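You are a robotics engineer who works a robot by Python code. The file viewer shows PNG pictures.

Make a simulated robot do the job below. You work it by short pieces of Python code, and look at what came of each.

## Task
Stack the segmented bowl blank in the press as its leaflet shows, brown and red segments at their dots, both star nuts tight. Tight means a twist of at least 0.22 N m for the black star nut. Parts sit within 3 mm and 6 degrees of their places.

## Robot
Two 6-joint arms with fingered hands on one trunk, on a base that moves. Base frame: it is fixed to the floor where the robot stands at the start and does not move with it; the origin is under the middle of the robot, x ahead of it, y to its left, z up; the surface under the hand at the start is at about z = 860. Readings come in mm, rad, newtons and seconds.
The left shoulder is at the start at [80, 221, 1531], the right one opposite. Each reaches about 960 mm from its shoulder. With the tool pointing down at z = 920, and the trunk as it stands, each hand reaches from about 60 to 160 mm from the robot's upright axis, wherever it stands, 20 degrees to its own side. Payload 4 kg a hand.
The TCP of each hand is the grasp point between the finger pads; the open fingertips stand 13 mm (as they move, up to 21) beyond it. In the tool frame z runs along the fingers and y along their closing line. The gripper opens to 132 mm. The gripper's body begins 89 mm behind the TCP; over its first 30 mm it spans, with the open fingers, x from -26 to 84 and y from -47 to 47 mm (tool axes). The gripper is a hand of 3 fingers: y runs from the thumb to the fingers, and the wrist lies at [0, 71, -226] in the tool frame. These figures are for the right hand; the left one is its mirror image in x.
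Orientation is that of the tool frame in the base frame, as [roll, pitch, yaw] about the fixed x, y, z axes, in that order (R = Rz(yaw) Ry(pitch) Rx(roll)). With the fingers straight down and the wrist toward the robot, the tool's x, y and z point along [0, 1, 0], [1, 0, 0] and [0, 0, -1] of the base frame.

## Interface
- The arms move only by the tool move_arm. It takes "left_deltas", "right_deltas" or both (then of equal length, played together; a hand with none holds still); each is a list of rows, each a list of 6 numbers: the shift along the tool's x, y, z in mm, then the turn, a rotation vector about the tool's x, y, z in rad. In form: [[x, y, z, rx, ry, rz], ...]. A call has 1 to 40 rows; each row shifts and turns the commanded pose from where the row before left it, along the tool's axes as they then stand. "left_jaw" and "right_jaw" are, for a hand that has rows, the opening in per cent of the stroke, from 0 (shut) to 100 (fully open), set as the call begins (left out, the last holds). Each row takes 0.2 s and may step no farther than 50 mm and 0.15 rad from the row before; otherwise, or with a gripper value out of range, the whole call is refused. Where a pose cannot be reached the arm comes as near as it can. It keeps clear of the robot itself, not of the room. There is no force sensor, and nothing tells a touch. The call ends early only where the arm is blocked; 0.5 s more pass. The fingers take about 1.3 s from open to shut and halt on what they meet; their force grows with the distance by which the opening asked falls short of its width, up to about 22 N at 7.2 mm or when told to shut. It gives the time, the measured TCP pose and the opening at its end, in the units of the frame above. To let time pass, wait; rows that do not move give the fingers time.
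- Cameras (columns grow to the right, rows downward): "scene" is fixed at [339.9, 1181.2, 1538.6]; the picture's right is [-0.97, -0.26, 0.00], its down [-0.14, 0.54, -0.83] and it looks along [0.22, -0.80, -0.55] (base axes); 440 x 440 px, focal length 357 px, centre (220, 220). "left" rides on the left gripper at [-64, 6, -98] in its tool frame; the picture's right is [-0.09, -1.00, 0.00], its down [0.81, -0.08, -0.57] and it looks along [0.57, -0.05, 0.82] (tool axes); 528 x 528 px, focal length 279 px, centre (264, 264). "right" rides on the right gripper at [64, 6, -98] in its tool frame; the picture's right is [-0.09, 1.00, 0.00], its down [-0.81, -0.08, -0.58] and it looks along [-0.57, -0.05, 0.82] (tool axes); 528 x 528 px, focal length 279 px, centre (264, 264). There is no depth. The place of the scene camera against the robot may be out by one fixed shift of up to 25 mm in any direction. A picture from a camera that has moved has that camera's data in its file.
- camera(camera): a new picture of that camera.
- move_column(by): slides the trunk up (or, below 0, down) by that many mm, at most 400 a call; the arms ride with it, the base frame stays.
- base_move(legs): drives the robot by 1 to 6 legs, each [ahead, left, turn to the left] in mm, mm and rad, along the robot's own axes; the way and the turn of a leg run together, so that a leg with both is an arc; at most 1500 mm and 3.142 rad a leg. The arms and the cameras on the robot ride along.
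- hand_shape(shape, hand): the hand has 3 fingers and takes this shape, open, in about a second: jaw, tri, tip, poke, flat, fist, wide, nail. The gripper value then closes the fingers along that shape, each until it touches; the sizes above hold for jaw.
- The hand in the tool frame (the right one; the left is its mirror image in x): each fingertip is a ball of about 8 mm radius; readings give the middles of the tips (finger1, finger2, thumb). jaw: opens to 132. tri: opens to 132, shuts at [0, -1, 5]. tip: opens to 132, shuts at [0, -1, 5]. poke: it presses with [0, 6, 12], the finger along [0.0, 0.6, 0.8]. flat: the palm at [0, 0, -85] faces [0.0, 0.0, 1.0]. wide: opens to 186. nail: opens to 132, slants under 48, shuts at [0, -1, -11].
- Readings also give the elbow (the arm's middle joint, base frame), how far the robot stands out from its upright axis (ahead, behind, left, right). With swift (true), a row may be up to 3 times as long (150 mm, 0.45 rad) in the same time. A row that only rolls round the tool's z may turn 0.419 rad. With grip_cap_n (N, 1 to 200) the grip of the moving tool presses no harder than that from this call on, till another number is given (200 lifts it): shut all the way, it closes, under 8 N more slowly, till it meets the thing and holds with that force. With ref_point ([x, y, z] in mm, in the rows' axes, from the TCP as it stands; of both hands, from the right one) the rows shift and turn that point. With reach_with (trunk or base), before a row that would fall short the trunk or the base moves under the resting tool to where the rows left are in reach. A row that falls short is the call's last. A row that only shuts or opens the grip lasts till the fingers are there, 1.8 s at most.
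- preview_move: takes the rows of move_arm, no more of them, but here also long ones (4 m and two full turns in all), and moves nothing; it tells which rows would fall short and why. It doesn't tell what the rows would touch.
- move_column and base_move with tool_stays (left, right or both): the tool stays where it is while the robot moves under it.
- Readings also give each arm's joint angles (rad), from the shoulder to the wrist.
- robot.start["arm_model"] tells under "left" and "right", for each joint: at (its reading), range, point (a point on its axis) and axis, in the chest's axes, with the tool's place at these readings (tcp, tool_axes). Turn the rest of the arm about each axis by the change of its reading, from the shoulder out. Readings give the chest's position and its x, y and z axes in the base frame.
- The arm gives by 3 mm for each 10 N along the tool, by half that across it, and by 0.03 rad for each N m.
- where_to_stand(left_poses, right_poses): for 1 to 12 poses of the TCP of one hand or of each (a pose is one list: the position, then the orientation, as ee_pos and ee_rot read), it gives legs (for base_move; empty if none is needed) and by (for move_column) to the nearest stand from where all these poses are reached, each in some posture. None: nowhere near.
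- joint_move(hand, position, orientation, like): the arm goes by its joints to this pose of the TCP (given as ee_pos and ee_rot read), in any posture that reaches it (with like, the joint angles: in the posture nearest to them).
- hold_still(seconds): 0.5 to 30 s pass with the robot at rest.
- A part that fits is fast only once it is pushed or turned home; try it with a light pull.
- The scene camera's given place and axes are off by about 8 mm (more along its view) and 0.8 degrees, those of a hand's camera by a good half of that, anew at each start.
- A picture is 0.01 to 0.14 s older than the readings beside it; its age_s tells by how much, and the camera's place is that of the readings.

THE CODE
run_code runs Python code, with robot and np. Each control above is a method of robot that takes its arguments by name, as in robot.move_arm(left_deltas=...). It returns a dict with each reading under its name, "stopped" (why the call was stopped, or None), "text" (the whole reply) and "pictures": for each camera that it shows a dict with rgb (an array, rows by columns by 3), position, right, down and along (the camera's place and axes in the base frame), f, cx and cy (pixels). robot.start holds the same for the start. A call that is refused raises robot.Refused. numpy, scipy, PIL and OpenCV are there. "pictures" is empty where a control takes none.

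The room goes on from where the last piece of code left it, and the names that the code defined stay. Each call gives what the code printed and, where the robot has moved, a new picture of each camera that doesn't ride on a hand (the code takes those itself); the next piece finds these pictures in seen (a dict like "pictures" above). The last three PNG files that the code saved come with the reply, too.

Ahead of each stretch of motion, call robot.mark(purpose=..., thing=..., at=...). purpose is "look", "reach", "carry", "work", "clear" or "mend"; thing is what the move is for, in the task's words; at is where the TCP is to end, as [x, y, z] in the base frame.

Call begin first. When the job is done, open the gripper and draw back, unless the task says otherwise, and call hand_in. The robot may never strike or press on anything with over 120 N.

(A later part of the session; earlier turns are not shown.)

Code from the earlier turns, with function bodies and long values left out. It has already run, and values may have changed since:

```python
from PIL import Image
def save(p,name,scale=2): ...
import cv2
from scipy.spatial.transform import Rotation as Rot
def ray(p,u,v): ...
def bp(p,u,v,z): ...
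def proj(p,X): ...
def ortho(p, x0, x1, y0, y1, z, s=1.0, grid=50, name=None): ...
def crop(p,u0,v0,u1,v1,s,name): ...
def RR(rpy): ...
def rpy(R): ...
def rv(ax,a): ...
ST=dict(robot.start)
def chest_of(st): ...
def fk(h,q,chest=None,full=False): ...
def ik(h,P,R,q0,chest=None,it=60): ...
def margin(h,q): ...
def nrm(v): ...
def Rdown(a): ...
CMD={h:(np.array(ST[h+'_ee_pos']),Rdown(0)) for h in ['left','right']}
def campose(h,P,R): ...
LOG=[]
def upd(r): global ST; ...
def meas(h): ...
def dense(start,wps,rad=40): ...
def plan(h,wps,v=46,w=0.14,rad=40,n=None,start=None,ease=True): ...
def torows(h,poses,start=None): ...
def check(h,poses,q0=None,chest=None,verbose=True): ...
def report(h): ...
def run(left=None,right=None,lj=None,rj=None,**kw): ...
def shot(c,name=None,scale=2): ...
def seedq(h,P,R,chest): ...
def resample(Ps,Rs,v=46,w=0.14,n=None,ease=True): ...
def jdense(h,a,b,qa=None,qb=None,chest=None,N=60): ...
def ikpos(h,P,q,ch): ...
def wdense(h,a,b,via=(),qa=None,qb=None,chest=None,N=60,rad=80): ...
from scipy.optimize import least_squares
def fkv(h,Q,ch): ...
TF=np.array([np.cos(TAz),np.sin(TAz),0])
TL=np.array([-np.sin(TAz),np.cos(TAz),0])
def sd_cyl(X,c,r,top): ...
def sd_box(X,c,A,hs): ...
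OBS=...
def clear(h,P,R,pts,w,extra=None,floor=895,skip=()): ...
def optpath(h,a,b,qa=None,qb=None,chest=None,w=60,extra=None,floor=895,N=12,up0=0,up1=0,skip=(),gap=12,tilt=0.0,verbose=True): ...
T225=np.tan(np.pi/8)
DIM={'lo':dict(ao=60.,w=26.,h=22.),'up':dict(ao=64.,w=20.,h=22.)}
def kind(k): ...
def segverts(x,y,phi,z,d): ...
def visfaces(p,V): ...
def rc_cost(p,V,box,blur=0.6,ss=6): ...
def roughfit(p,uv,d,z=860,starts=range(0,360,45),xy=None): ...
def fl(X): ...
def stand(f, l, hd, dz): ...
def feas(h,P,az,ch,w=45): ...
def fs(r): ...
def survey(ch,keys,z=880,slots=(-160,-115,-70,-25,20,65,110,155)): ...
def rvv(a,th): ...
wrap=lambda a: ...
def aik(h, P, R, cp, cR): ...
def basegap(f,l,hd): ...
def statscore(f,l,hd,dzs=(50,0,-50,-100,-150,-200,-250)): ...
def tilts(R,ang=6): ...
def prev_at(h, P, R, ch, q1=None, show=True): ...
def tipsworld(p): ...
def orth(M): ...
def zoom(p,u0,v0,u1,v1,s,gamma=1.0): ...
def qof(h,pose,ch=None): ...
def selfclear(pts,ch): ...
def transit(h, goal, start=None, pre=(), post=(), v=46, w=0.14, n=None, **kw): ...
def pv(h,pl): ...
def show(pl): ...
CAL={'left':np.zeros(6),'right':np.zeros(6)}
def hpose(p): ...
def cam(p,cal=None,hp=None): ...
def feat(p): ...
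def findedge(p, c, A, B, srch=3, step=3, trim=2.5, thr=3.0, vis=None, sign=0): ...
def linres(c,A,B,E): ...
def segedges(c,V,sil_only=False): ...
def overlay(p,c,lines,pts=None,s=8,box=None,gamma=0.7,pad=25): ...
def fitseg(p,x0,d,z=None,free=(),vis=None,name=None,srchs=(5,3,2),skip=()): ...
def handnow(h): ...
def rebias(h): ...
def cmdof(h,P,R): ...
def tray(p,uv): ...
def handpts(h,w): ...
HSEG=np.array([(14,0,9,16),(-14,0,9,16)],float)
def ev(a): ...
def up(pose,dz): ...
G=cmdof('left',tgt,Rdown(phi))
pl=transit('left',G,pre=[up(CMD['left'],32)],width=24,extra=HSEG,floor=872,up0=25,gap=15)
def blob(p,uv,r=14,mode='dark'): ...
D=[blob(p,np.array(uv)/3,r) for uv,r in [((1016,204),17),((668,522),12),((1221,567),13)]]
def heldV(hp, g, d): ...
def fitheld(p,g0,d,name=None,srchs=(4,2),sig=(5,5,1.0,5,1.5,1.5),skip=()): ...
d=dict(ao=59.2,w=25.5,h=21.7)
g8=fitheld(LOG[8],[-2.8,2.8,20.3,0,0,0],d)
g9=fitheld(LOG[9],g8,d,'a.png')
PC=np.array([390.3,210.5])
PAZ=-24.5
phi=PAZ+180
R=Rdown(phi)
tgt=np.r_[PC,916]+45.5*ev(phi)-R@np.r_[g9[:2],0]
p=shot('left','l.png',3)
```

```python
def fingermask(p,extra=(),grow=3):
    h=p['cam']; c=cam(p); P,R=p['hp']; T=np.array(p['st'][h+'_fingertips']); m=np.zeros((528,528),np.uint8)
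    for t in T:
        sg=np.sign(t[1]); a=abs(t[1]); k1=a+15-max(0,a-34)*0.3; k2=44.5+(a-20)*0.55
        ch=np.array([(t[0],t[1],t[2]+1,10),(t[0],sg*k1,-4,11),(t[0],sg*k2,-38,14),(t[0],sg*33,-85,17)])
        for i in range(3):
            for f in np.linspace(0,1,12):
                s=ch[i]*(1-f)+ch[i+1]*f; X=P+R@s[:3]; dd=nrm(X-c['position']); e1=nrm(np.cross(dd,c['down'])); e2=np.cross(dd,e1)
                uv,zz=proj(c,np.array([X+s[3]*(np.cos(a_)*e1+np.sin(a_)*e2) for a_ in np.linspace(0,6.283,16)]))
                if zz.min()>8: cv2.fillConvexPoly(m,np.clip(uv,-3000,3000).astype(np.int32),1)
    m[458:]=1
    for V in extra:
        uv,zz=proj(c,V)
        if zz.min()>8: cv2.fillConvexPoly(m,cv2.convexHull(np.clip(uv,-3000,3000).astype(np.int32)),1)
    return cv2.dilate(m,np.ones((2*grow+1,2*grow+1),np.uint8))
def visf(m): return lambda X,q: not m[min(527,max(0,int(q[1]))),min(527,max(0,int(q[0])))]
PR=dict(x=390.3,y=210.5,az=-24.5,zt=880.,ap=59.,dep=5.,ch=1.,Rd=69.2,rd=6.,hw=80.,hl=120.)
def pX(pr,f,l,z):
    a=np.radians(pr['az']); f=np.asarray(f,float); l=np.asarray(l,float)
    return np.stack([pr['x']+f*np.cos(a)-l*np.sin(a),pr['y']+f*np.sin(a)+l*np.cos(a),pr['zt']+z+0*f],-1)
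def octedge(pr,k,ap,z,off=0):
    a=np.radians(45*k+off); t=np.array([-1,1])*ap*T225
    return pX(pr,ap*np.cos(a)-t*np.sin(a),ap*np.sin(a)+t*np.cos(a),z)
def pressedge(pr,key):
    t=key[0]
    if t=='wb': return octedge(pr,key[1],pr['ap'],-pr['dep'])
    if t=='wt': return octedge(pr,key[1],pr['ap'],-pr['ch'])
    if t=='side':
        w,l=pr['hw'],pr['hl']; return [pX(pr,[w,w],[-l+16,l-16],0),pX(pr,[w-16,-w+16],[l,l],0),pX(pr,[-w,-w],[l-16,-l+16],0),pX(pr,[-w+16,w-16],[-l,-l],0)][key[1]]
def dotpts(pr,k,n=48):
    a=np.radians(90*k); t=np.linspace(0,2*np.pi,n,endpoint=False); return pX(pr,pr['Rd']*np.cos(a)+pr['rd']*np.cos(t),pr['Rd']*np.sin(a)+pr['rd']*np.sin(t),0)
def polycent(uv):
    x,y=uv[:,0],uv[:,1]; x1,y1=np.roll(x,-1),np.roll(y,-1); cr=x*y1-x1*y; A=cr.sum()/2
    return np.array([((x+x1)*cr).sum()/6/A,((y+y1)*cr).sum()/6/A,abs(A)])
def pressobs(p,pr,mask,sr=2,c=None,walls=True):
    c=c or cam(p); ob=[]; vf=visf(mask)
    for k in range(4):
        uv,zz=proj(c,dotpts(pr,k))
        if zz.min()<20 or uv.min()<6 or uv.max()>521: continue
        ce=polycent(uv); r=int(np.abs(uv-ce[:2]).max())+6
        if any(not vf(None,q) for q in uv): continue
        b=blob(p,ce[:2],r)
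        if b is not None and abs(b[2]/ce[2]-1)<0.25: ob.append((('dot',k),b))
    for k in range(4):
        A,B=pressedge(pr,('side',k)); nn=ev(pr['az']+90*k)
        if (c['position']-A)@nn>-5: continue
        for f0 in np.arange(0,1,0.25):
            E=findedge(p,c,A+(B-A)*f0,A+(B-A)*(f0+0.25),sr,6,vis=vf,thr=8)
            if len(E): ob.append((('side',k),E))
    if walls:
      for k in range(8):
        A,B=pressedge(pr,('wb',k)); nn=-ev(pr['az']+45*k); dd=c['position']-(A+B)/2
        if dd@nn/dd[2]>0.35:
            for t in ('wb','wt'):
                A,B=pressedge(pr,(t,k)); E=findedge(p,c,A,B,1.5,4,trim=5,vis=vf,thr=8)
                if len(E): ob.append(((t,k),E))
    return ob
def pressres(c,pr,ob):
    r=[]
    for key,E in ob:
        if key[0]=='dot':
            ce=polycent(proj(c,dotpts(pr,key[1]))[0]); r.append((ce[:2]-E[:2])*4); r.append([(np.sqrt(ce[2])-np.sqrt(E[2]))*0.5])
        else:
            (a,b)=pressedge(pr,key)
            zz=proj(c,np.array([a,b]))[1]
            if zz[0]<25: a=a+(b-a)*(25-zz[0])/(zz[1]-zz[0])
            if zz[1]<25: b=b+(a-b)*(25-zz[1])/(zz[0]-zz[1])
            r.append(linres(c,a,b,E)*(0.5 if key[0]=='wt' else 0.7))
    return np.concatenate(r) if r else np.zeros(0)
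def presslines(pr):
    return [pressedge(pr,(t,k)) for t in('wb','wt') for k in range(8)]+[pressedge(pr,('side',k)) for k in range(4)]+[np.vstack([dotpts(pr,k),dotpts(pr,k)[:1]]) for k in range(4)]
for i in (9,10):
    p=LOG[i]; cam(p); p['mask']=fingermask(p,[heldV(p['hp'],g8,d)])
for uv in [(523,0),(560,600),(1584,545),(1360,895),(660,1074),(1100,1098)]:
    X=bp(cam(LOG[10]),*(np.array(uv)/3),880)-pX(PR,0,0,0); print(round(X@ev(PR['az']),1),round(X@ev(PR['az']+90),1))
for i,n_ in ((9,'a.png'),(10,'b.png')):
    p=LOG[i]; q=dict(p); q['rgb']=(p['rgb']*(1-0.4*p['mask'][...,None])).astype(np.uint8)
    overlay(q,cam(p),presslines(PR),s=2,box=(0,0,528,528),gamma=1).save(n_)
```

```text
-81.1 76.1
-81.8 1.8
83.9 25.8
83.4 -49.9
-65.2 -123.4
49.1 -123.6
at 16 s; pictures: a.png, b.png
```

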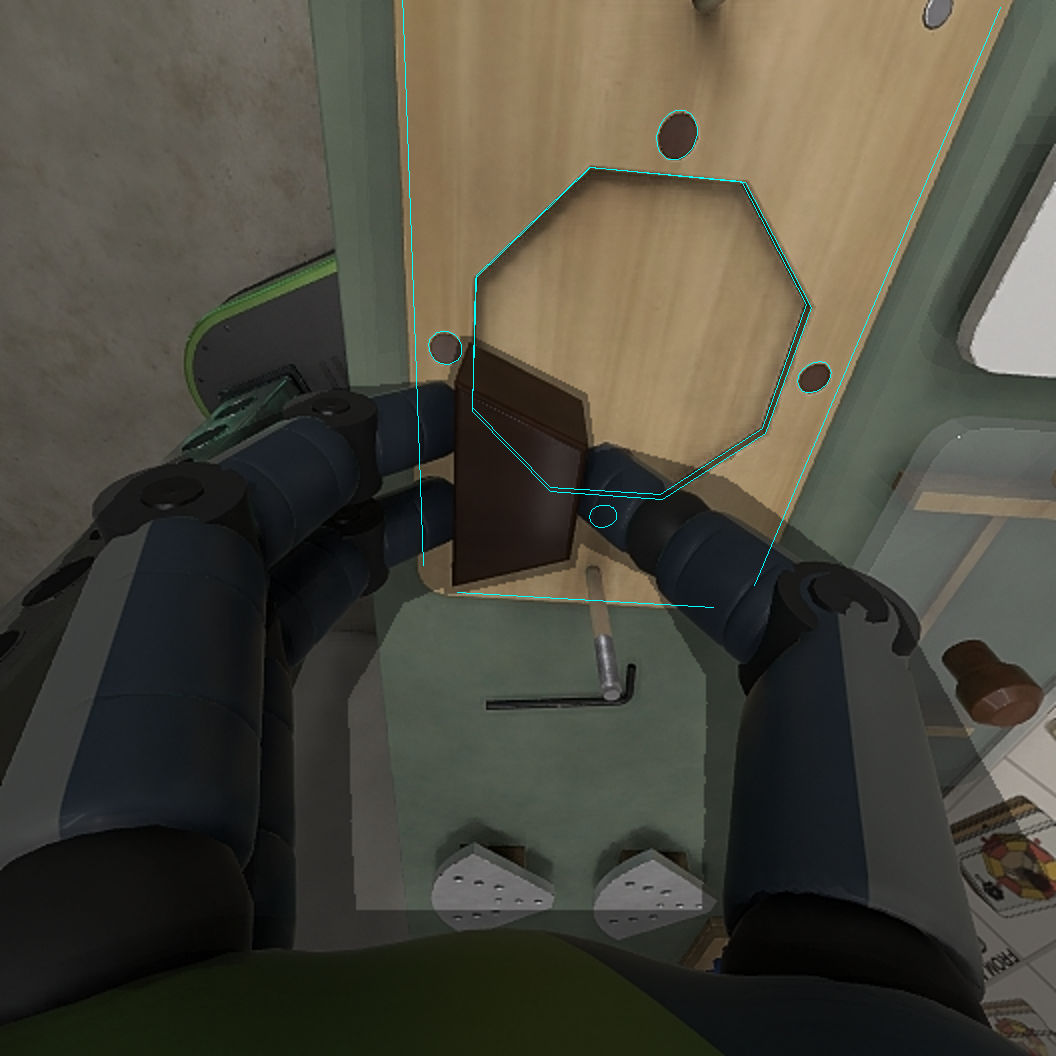

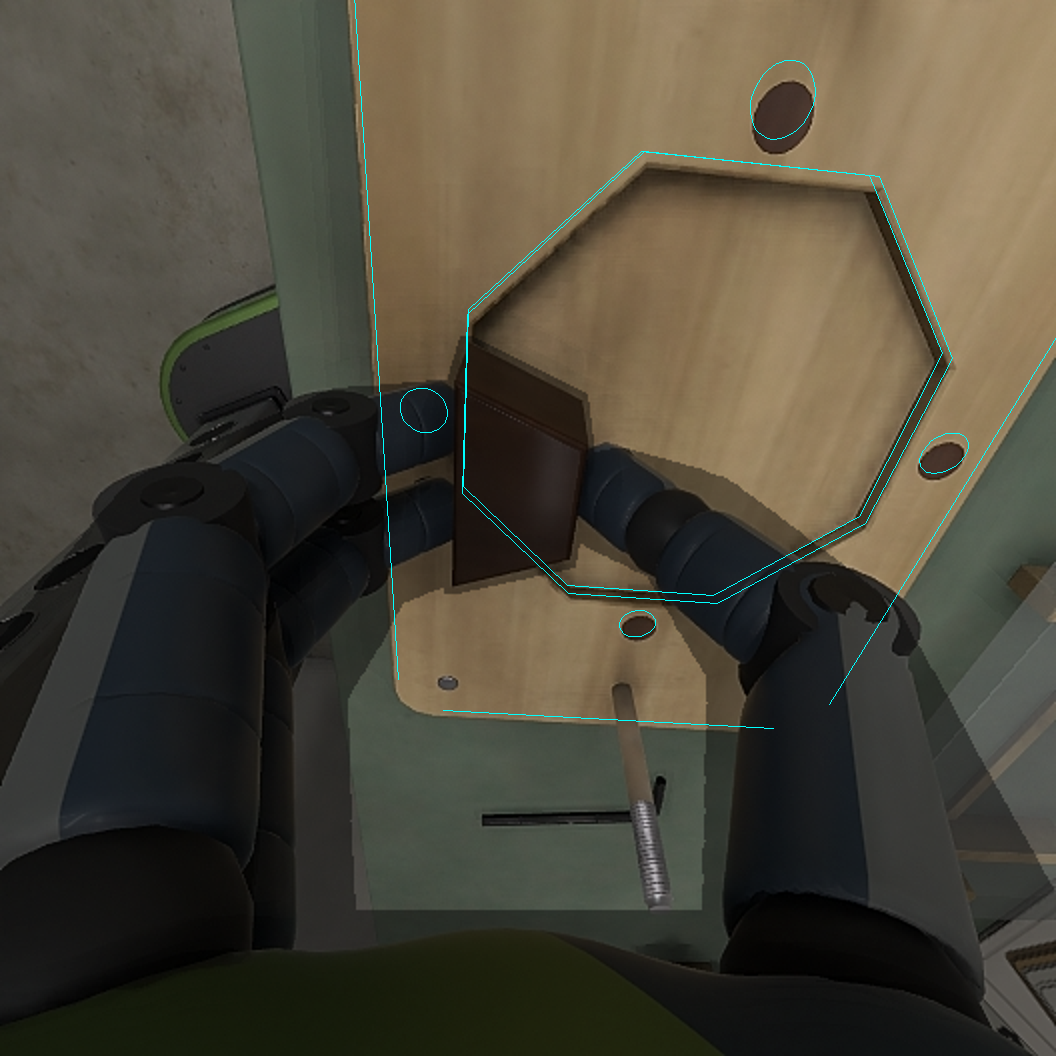

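```python
def dhp(hp,e): return (hp[0]+e[:3],Rot.from_rotvec(np.radians(e[3:])).as_matrix()@hp[1])
def camE(p,cal=None): return cam(p,cal,dhp(p['hp'],p.get('e',np.zeros(6))))
PR.update(hw=82.5,hl=123.)
p=LOG[10]; D=[blob(p,np.array(uv)/3,r) for uv,r in [((1175,175),24),((1412,691),17),((958,942),13)]]
ob=[(('dot',k),b) for k,b in zip((1,0,3),D)]
s=least_squares(lambda e:np.r_[pressres(cam(p,None,dhp(p['hp'],e)),PR,ob),e[3:]*1.0],np.zeros(6)); print(s.x,s.fun); p['e']=s.x
LOG[9]['e']=np.zeros(6)
def ba(ids,prkeys,calh=(),sp=0.6,sr=0.12,its=(3,2),verbose=True):
    for it in its:
        for i in ids: p=LOG[i]; p['ob']=pressobs(p,PR,p['mask'],it,camE(p))
        x0=np.r_[[PR[k] for k in prkeys],np.concatenate([CAL[h] for h in calh]) if calh else [],np.concatenate([LOG[i]['e'] for i in ids])]
        def unpack(x):
            pr=dict(PR); pr.update(zip(prkeys,x)); j=len(prkeys); cal=dict(CAL)
            for h in calh: cal[h]=x[j:j+6]; j+=6
            return pr,cal,x[j:].reshape(-1,6)
        def res(x):
            pr,cal,E=unpack(x); r=[]
            for i,e in zip(ids,E):
                p=LOG[i]; rr=pressres(cam(p,cal[p['cam']],dhp(p['hp'],e)),pr,p['ob'])/0.35; r.append(rr/np.sqrt(np.sqrt(1+rr**2)))
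                r.append(e/np.array([sp]*3+[sr]*3))
            for h in calh: r.append(cal[h]/np.array([2.7]*3+[0.3]*3))
            return np.concatenate(r)
        s=least_squares(res,x0); pr,cal,E=unpack(s.x); PR.update(pr); CAL.update(cal)
        for i,e in zip(ids,E): LOG[i]['e']=e
    if verbose:
        print({k:round(float(v),2) for k,v in PR.items()}); print(CAL)
        for i in ids:
            p=LOG[i]; r=pressres(camE(p),PR,p['ob']); print(i,p['cam'],p['e'].round(2),'n',len(r),'rms',np.sqrt((r**2).mean()).round(2),'ee-hp',(np.array(p['st'][p['cam']+'_ee_pos'])-p['hp'][0]).round(1))
ba([9,10],['x','y','az','zt','ap','dep','ch','Rd','rd','hw','hl'],calh=('left',))
p=LOG[10]; overlay(p,camE(p),presslines(PR),np.vstack([E[:,1:3] for k,E in p['ob'] if k[0]!='dot']),s=6,box=(250,60,510,330),gamma=1).save('a.png')
```

```text
[-0.15   2.777  0.736  0.098 -0.115  0.129] [ 0.005  0.049  0.504  0.048 -0.063  0.291 -0.068 -0.002  0.214  0.098 -0.115  0.129]
{'x': 391.38, 'y': 206.83, 'az': -24.51, 'zt': 876.93, 'ap': 60.03, 'dep': 7.06, 'ch': 1.06, 'Rd': 70.46, 'rd': 5.89, 'hw': 83.96, 'hl': 123.55}
{'left': array([-0.034, -0.159,  0.367,  0.261,  0.086, -0.02 ]), 'right': array([0., 0., 0., 0., 0., 0.])}
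9 left [-0.14 -1.04  0.09 -0.05 -0.05 -0.02] n 141 rms 0.09 ee-hp [-0.8 -1.6  0.1]
10 left [ 0.14  1.04 -0.09  0.02  0.02  0.03] n 208 rms 0.1 ee-hp [-0.4 -1.  -0.7]
at 16 s; pictures: a.png
```

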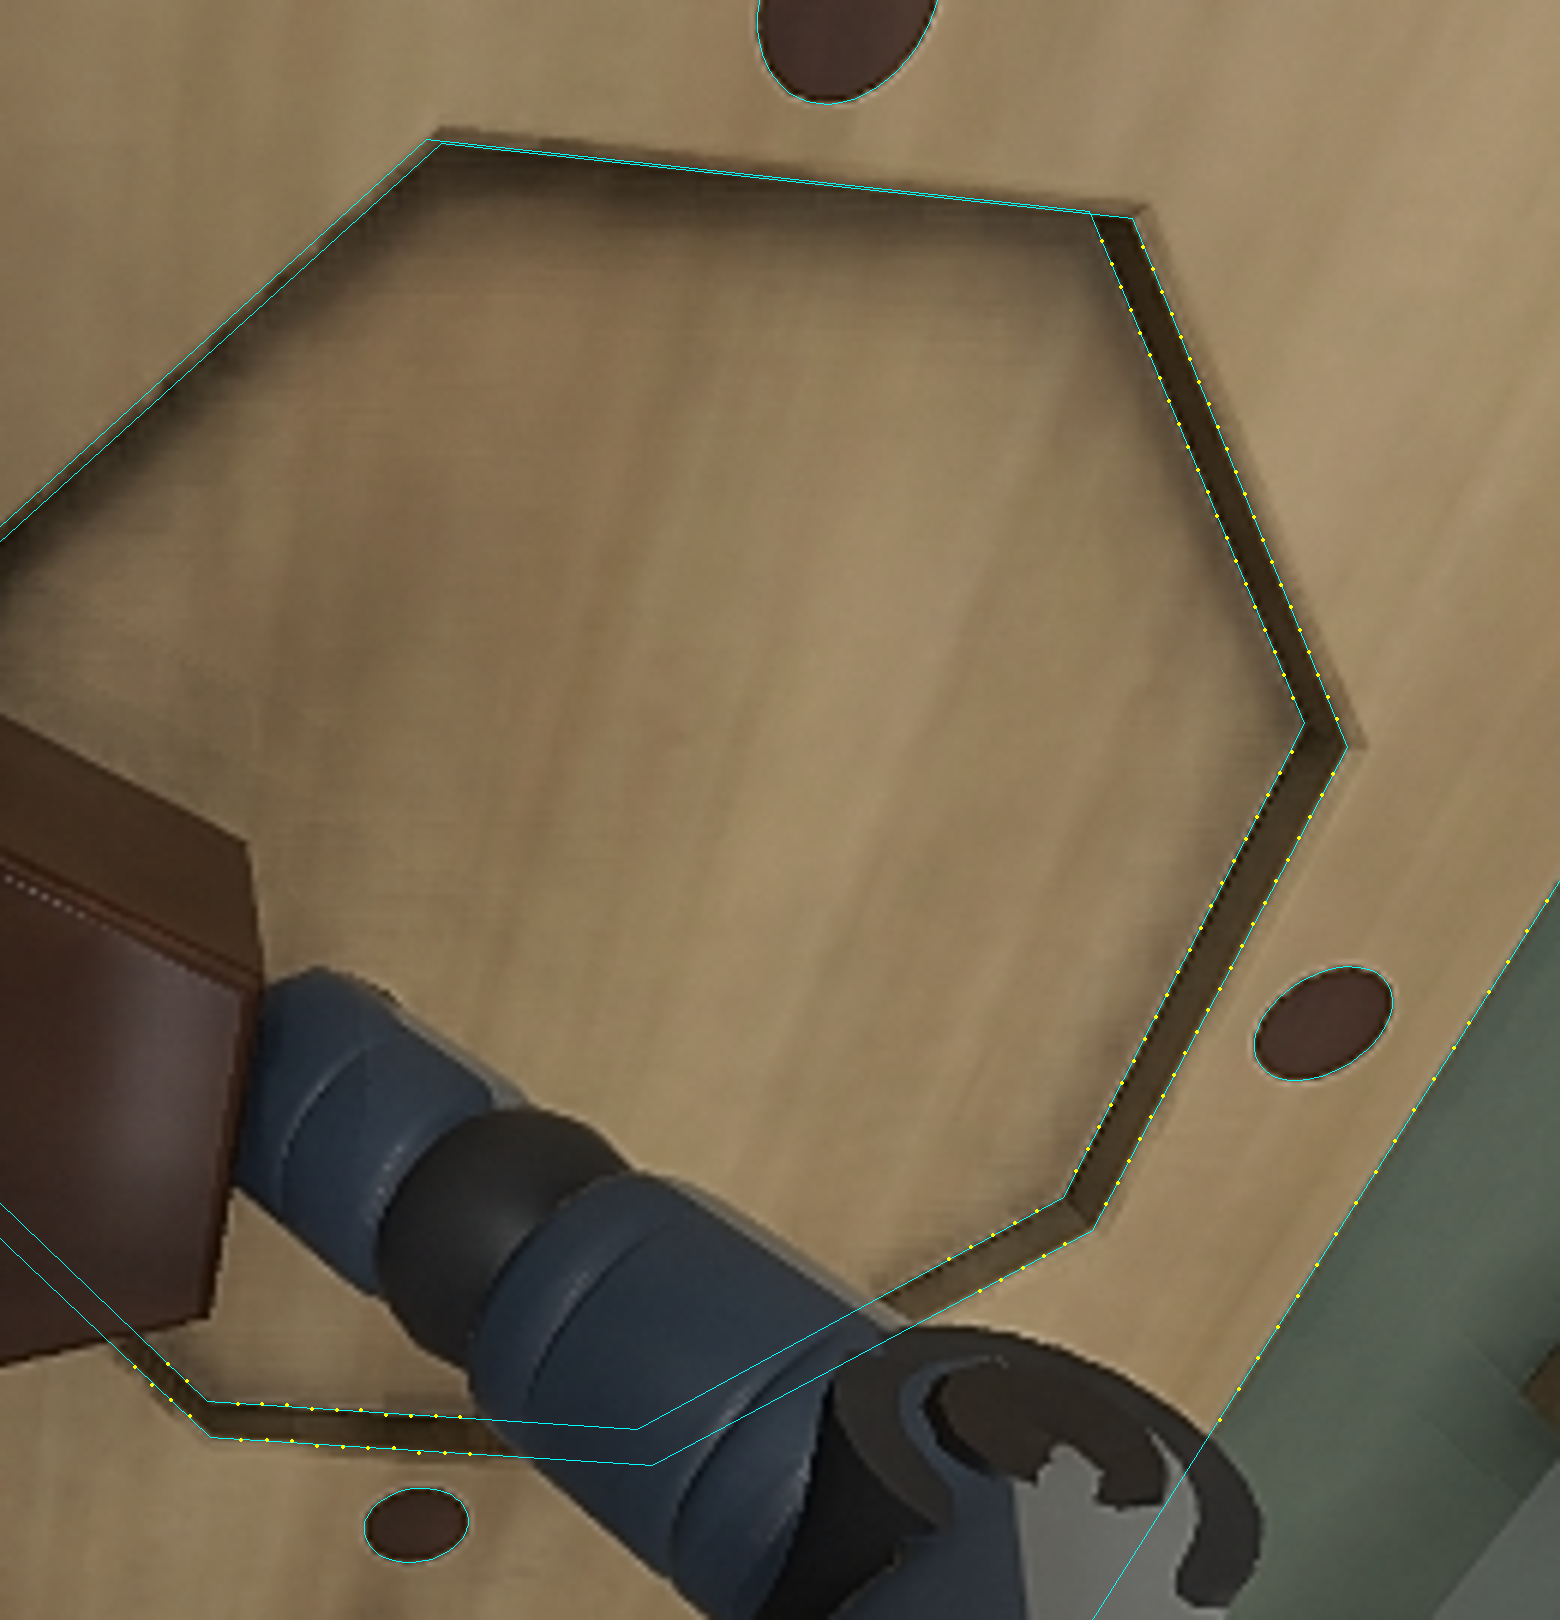

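```python
def fitheld(p,g0,d,name=None,srchs=(3,1.5),sig=(5,5,0.5,5,0.8,0.8),skip=(),free=False,vis=None,verbose=True):
    c=cam(p); g=np.array(g0,float); g0=g.copy(); dd=np.array([d['ao'],d['w'],d['h']])
    D=lambda y:dict(ao=y[6],w=y[7],h=y[8]) if free else d
    y=np.r_[g,dd] if free else g
    for sr in srchs:
        V=heldV(p['hp'],y,D(y)); ob=[(e,findedge(p,c,V[e[0]],V[e[1]],sr,2,vis=vis)) for e in segedges(c,V,True) if e not in skip]; ob=[o for o in ob if len(o[1])]
        def res(y):
            V=heldV(p['hp'],y,D(y)); rr=np.concatenate([linres(c,V[e[0]],V[e[1]],E) for e,E in ob])/0.3
            return np.r_[rr/np.sqrt(np.sqrt(1+rr**2))*0.35,(y[:6]-g0)/np.array(sig)]
        s=least_squares(res,y); y=s.x
    V=heldV(p['hp'],y,D(y)); r=[linres(c,V[e[0]],V[e[1]],E) for e,E in ob]
    if verbose: print('held',y.round(2),'edge res',{e:round(float(np.median(x)),2) for (e,E),x in zip(ob,r)})
    if name: overlay(p,c,[V[list(e)] for e in segedges(c,V)],np.vstack([E[:,1:3] for e,E in ob]),s=0).save(name)
    return y
for i in (7,8,9,10):
    g0=[-2.8,2.7,20,0,0,0] if i>7 else [-1.8,-1.2,20,0,0,0]
    fitheld(LOG[i],g0,d,free=True,sig=(5,5,0.05,5,0.3,0.3),name='a.png' if i==10 else None)
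for i in (6,7,8,9,10): print(i,np.degrees(Rot.from_matrix(LOG[i]['hp'][1].T@Rdown(np.degrees(np.arctan2(LOG[i]['hp'][1][1,1],LOG[i]['hp'][1][0,1])))).as_rotvec()))
zoom(LOG[10],215,160,305,305,10,0.7).save('b.png')
```

```text
held [-3.   -1.56 20.    0.7   0.08 -0.   58.7  25.28 21.65] edge res {(4, 5): 0.06, (5, 6): 0.02, (6, 7): -0.04, (0, 3): -0.0, (0, 4): -0.38, (3, 7): -0.31}
held [-2.91  2.18 20.   -0.08  0.15 -0.03 59.23 25.5  21.71] edge res {(4, 5): 0.06, (5, 6): 0.01, (6, 7): -0.03, (0, 3): 0.01, (0, 4): -0.51, (3, 7): -0.11}
held [-3.62  2.09 20.    0.14  0.2  -0.05 58.44 25.36 22.62] edge res {(4, 5): 0.04, (5, 6): 0.02, (6, 7): -0.04, (0, 3): 0.0, (0, 4): -0.71, (3, 7): -0.36}
held [-3.64  2.09 20.    0.16  0.19 -0.04 58.33 25.38 22.68] edge res {(4, 5): 0.04, (5, 6): 0.01, (6, 7): -0.05, (0, 3): 0.01, (0, 4): -0.72, (3, 7): -0.42}
6 [ 0.009 -0.416  0.   ]
7 [ 0.212  0.11  -0.   ]
8 [ 0.185  0.14  -0.   ]
9 [-0.206 -0.663 -0.001]
10 [-0.135  0.388  0.   ]
at 16 s; pictures: a.png, b.png
```

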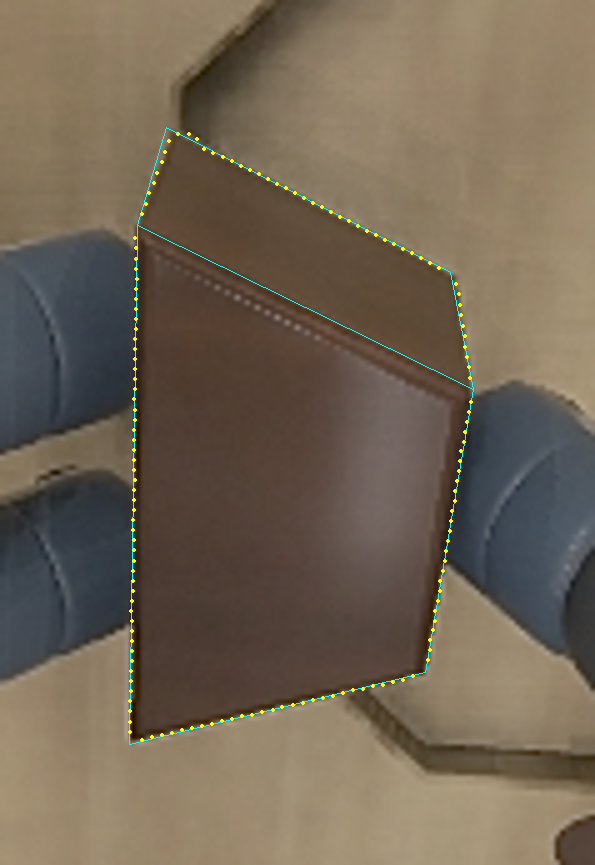

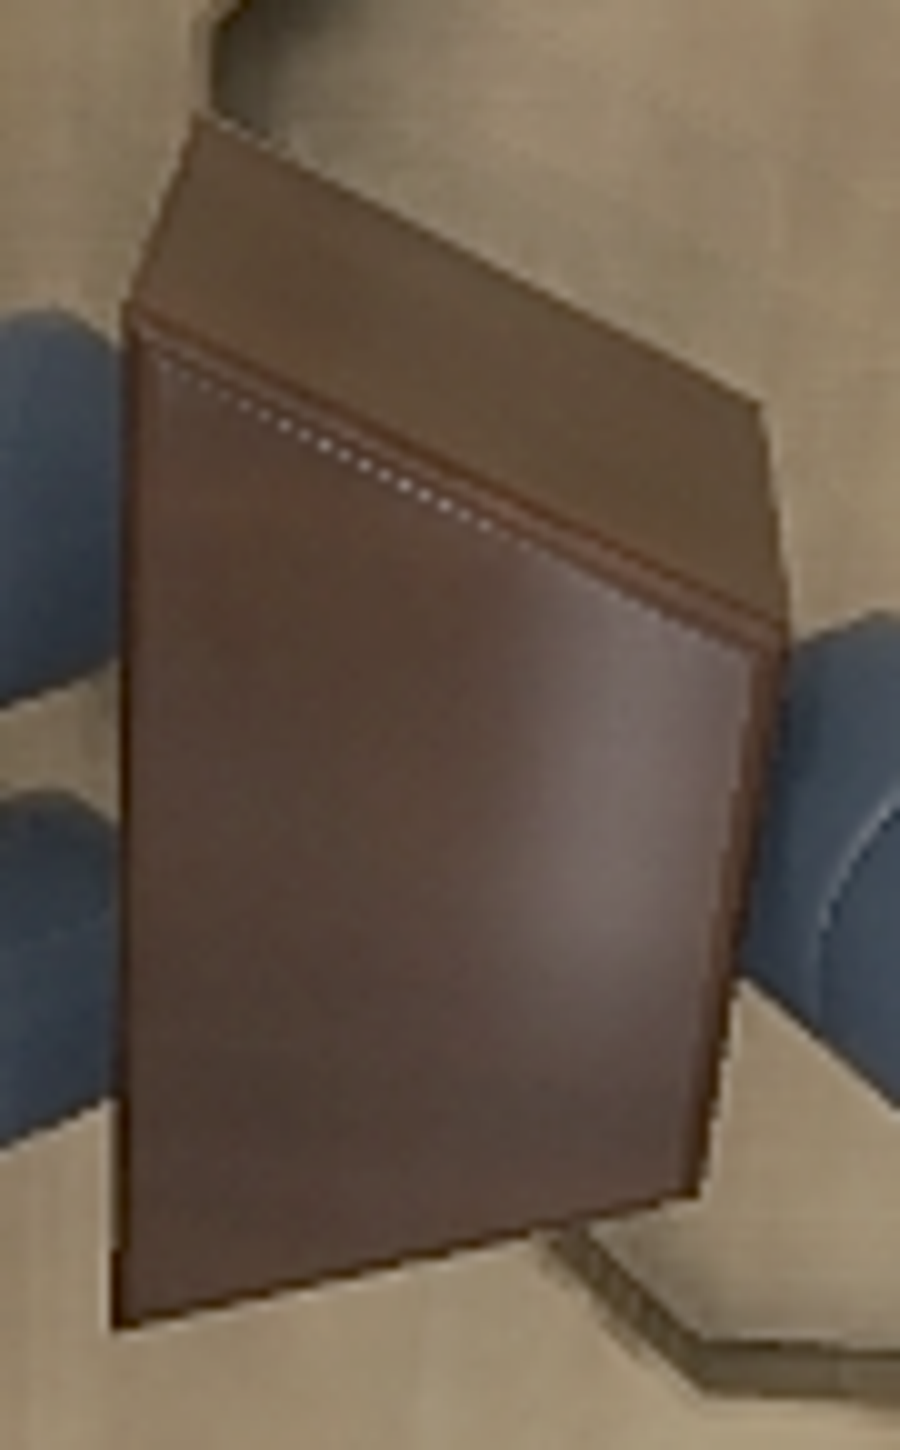

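```python
DIM['lo']=dict(ao=58.9,w=25.4,h=21.7)
def shot(c,name=None,scale=2):
    r=robot.camera(camera=c); p=dict(r['pictures'][c]); p['cam']=c
    p['st']={k:v for k,v in ST.items() if k not in('pictures','text')}
    LOG.append(p); p['id']=len(LOG)-1
    if c!='scene': p['cmd']=CMD[c]; cam(p); p['e']=np.zeros(6)
    if name: save(p,name,scale)
    return p
def truehp(p): return dhp(p['hp'],p['e'])
def locate(p,srs=(5,3,2),e0=None,verbose=True):
    e=np.array(p['e'] if e0 is None else e0,float)
    for sr in srs:
        ob=pressobs(p,PR,p['mask'],sr,cam(p,None,dhp(p['hp'],e)),walls=sr<=2)
        def res(e):
            rr=pressres(cam(p,None,dhp(p['hp'],e)),PR,ob)/0.35; return np.r_[rr/np.sqrt(np.sqrt(1+rr**2)),e/np.array([3,3,2,0.15,0.15,0.3])]
        e=least_squares(res,e).x
    p['e']=e; p['ob']=ob; r=pressres(camE(p),PR,ob)
    if verbose: print('locate',p['id'],e.round(2),'n',len(r),'rms',np.sqrt((r**2).mean()).round(2),sorted(set(k for k,E in ob)))
def heldpose(hp,g,d):
    V=heldV(hp,g,d); c=V[:4].mean(0); o=(V[0]+V[1]-V[2]-V[3]); zz=nrm(V[4]-V[0]); o=nrm(o)
    return c,np.array([o,np.cross(zz,o),zz]).T
def slotpose(k,d,gap=0.3,ring='lo',dz=0,lat=0):
    a=PR['az']+45*k
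    return np.r_[PR['x'],PR['y'],PR['zt']-PR['dep']+dz]+ev(a)*(PR['ap']-gap-d['w']/2)+ev(a+90)*lat,rv([0,0,1],np.radians(a))
def slotrel(pose,slot):
    return np.r_[slot[1].T@(pose[0]-slot[0]),np.degrees(Rot.from_matrix(slot[1].T@pose[1]).as_rotvec())].round(2)
def movefor(p,obj,goal,level=1.0):
    # commanded pose that takes the held thing from pose obj to pose goal
    hp=truehp(p); dR=goal[1]@obj[1].T
    r=Rot.from_matrix(dR).as_rotvec(); r[:2]*=level; dR=Rot.from_rotvec(r).as_matrix()
    Pn=goal[0]+dR@(hp[0]-obj[0]); c=p['cmd']
    return (c[0]+Pn-hp[0],dR@c[1])
p=LOG[10]; p['cmd']=CMD['left']; d=DIM['lo']
g=fitheld(p,[-3,2.1,20,0,0,0],d,sig=(5,5,0.7,5,0.8,0.8))
obj=heldpose(truehp(p),g,d); S=slotpose(4,d,0.4,dz=0.6); print(slotrel(obj,S))
G=movefor(p,obj,S); print(G[0]-CMD['left'][0])
run(left=plan('left',[up(G,9),G],v=8,rad=3))
p=shot('left','l.png',3); p['mask']=fingermask(p,[heldV(p['hp'],g,d)]); locate(p,e0=LOG[10]['e'])
g2=fitheld(p,g,d,sig=(5,5,0.7,5,0.8,0.8)); print(slotrel(heldpose(truehp(p),g2,d),slotpose(4,d,0))); print(ST['left_fingertips'])
zoom(p,190,140,340,320,8,0.7).save('a.png')
```

```text
held [-3.49  1.97 19.43  0.18  0.94 -0.23] edge res {(4, 5): 0.08, (5, 6): -0.01, (6, 7): 0.1, (0, 3): 0.01, (0, 4): -0.59, (3, 7): -0.05}
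[-0.17 -2.78 25.51 -0.62  1.05  0.04]
[ -0.899  -2.418 -25.509]
left t 17.1 pos [348.6 222.1 893. ] err [-3.4  1.1  5.5] rot err deg [ 0.13  0.03 -0.05] w 22.5 stopped None
locate 11 [-0.23 -0.42  1.96 -0.05  0.05  0.07] n 226 rms 0.12 [('dot', 0), ('dot', 1), ('dot', 3), ('side', 0), ('side', 2), ('side', 3), ('wb', 0), ('wb', 1), ('wb', 5), ('wb', 6), ('wb', 7), ('wt', 0), ('wt', 1), ('wt', 5), ('wt', 6), ('wt', 7)]
held [-3.48  1.84 19.34  0.24  0.87 -0.36] edge res {(4, 5): 0.0, (5, 6): -0.01, (6, 7): 0.1, (0, 3): 0.01, (0, 4): -0.16, (3, 7): 0.15}
[-0.7  -0.85  6.72 -0.26 -0.15  0.09]
[[-12.4, 18.4, 4.7], [12.1, 19.3, 5.0], [-0.6, -19.2, 4.1]]
at 17 s; pictures: scene, l.png, a.png
```

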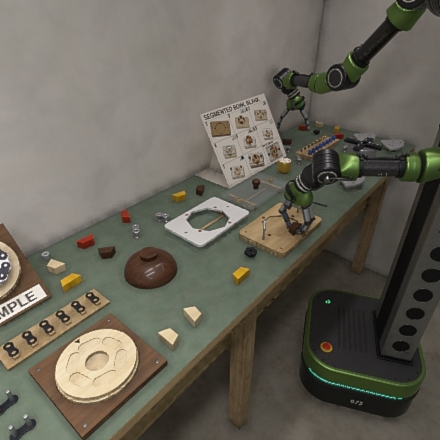

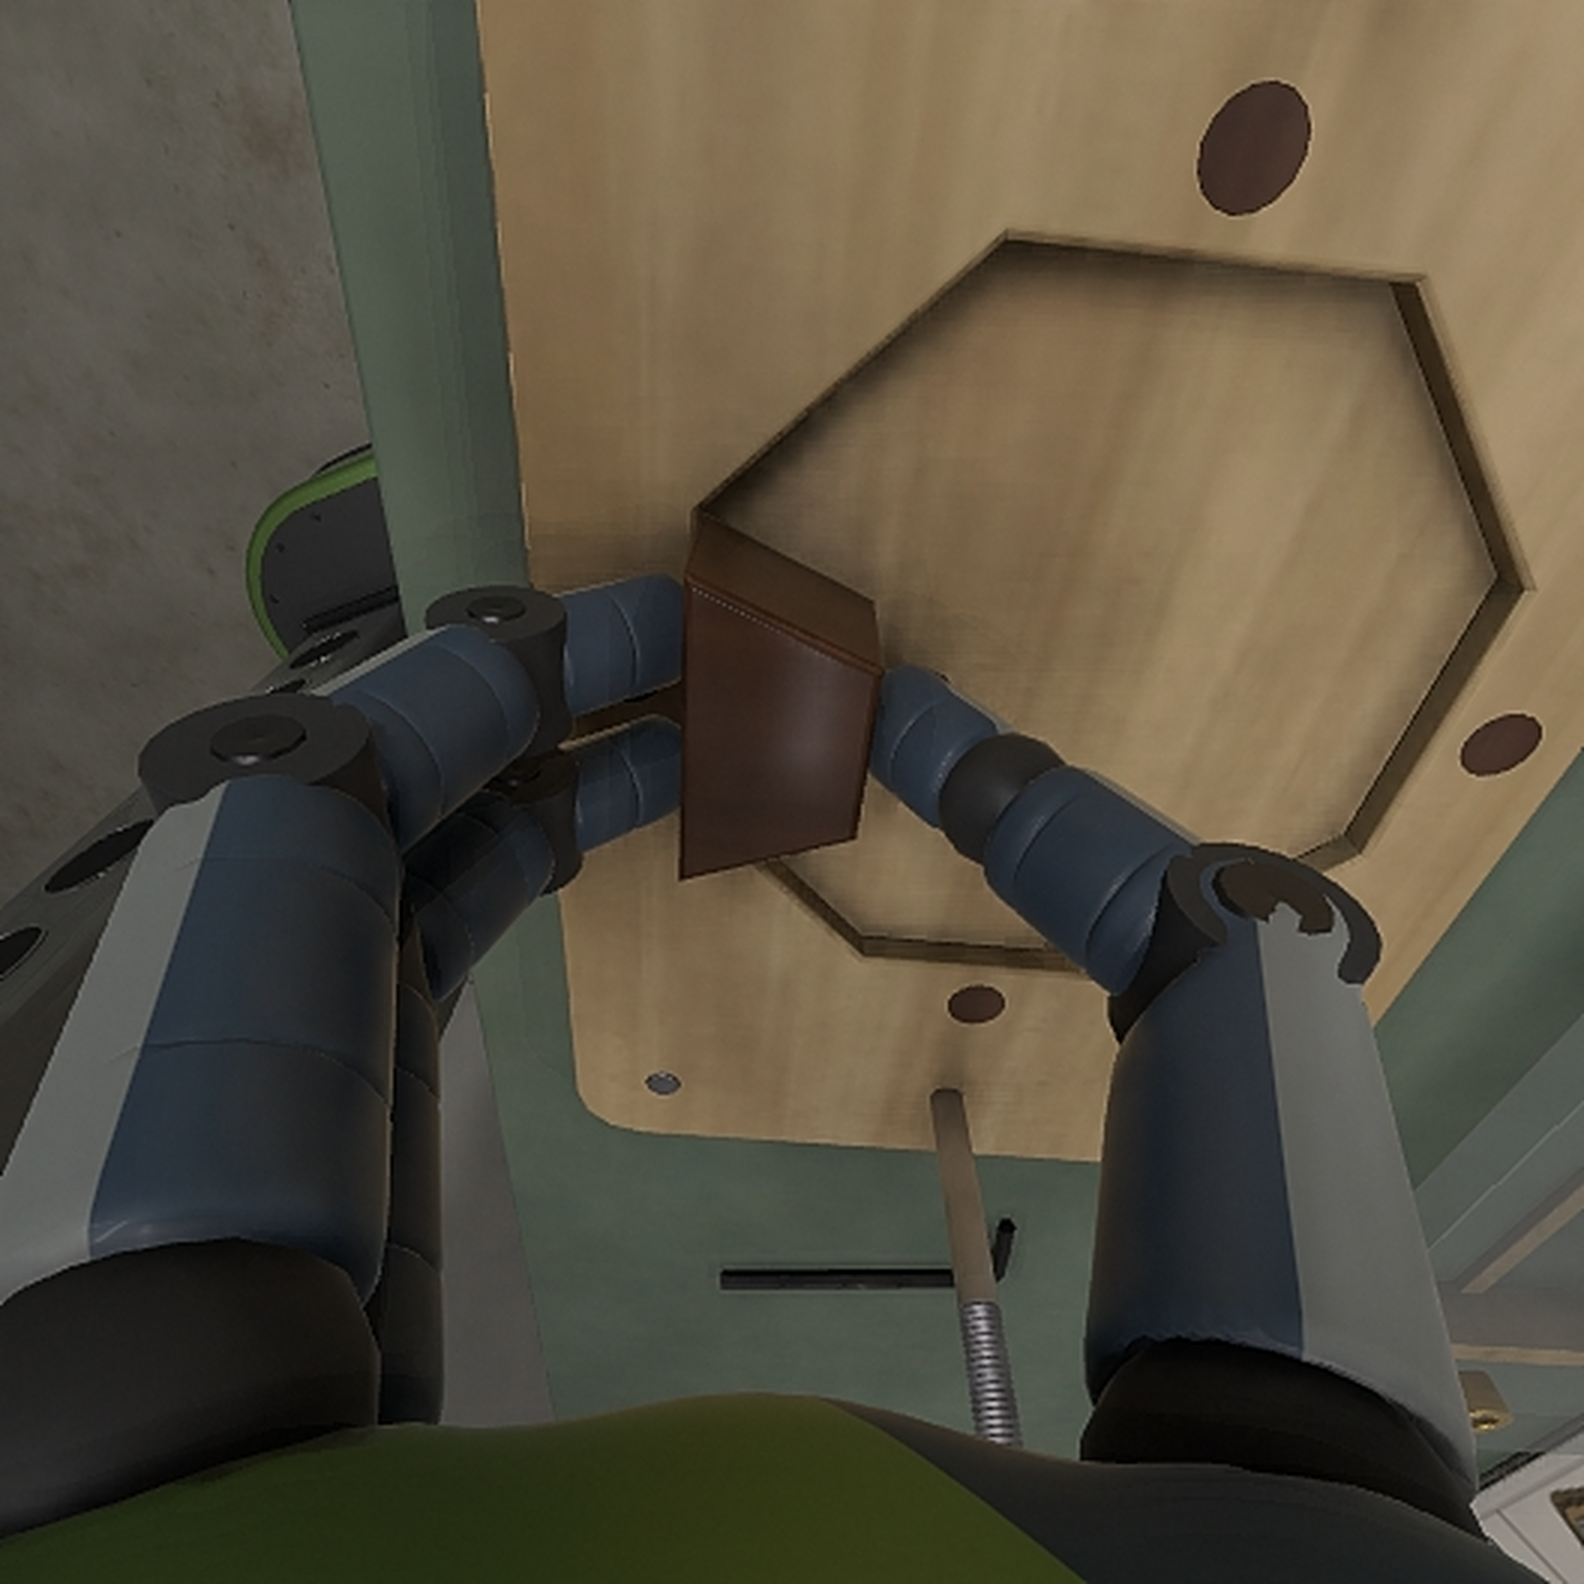

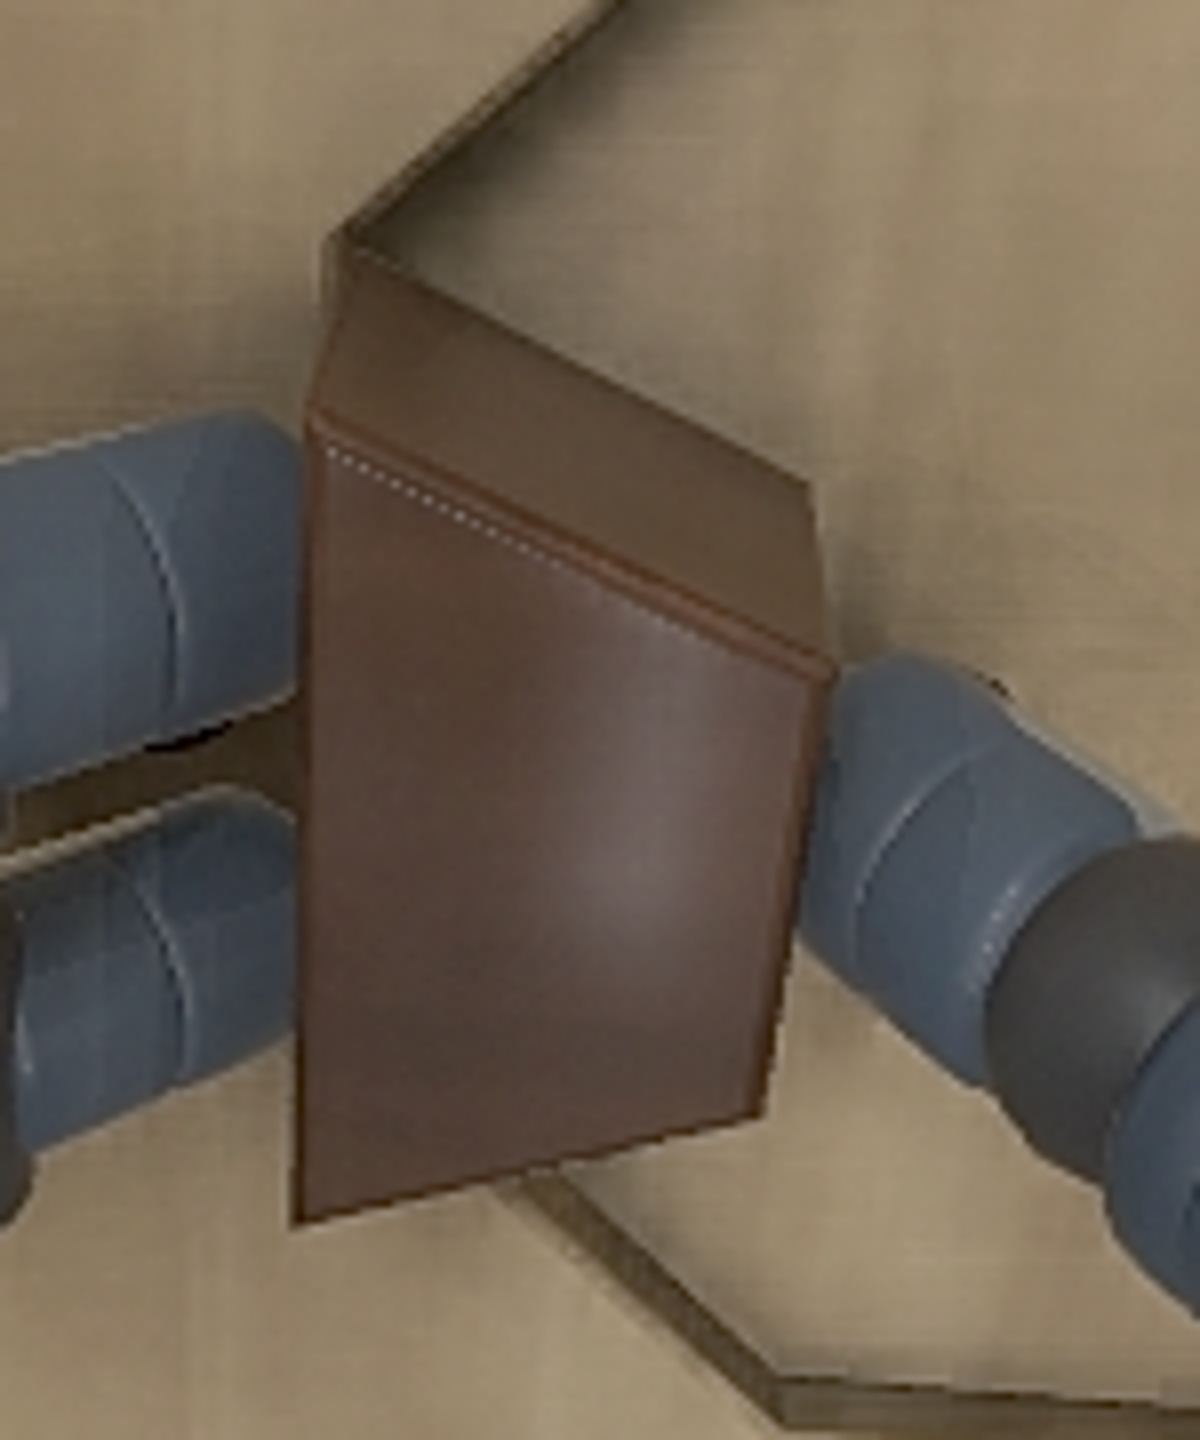

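```python
p=shot('left'); p['mask']=fingermask(p,[heldV(p['hp'],g,d)]); locate(p,e0=LOG[11]['e'])
print(p['hp'][0],truehp(p)[0],truehp(LOG[11])[0],truehp(LOG[10])[0],[LOG[i]['age_s'] for i in (9,10,11,12)])
g2=fitheld(p,g,d,sig=(5,5,0.7,5,0.8,0.8)); print(slotrel(heldpose(truehp(p),g2,d),slotpose(4,d,0)))
r=robot.preview_move(left_deltas=[[0,0,0,0,0,0]]); print(r['text'], r.keys())
print(ST['text'])
a=LOG[10]['rgb'].astype(float); b=LOG[11]['rgb'].astype(float); c_=p['rgb'].astype(float)
Image.fromarray(np.clip(np.hstack([(b-a)*3+128,(c_-b)*3+128]),0,255).astype(np.uint8)).resize((1584,792)).save('a.png')
```

```text
locate 12 [-0.23 -0.42  1.97 -0.05  0.05  0.07] n 226 rms 0.12 [('dot', 0), ('dot', 1), ('dot', 3), ('side', 0), ('side', 2), ('side', 3), ('wb', 0), ('wb', 1), ('wb', 5), ('wb', 6), ('wb', 7), ('wt', 0), ('wt', 1), ('wt', 5), ('wt', 6), ('wt', 7)]
[349.901 223.325 893.946] [349.669 222.902 895.914] [349.671 222.902 895.911] [350.056 224.688 915.397] [0.016, 0.018, 0.036, 0.036]
held [-3.47  1.83 19.37  0.26  0.94 -0.34] edge res {(4, 5): 0.01, (5, 6): -0.0, (6, 7): 0.06, (0, 3): 0.0, (0, 4): -0.26, (3, 7): 0.14}
[-0.71 -0.83  6.7  -0.24 -0.08  0.11]
every row is in reach
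left fingertips at the last pose, as now bent (base frame): [[337.0, 241.0, 885.0], [327.0, 220.0, 885.0], [366.0, 215.0, 885.0]] dict_keys(['stopped', 'text', 'every row is in reach', 'left fingertips at the last pose, as now bent (base frame)', 'pictures'])
t: 17.1
left_ee_pos: [348.6, 222.1, 893.0]
left_ee_rot: [3.124, 0.0, -2.003]
left_gripper_width: 22.5
left_shape: jaw
left_fingertips: [[-12.4, 18.4, 4.7], [12.1, 19.3, 5.0], [-0.6, -19.2, 4.1]]
left_joint angles: [0.148, -0.452, 0.0, 1.97, 0.435, -0.967, 2.414]
left_elbow: [-44.2, 203.0, 1178.4]
right_ee_pos: [442.4, -594.5, 942.8]
right_ee_rot: [-3.139, -0.002, 1.57]
right_gripper_width: 132.1
right_shape: jaw
right_fingertips: [[12.4, 73.4, 5.0], [-11.5, 74.0, 4.8], [0.0, -75.3, 3.7]]
right_joint angles: [0.712, 0.562, 0.0, 0.929, -0.482, -2.009, -0.803]
right_elbow: [256.4, -374.4, 1236.3]
left joints allow a turn about the tool's z of: [1.571, -0.349]
trunk travel left (down, up): [-784.0, 56.0]
robot x, y, heading: [-0.7, -5.2, -0.001]
stands out: [580.0, 290.0, 310.0, 651.0]
chest position: [1.9, -1.6, 1531.6]
chest axes: [[1.0, 0.0001, -0.0008], [-0.0001, 1.0, 0.0013], [0.0008, -0.0013, 1.0]]
at 17 s; pictures: scene, a.png
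```

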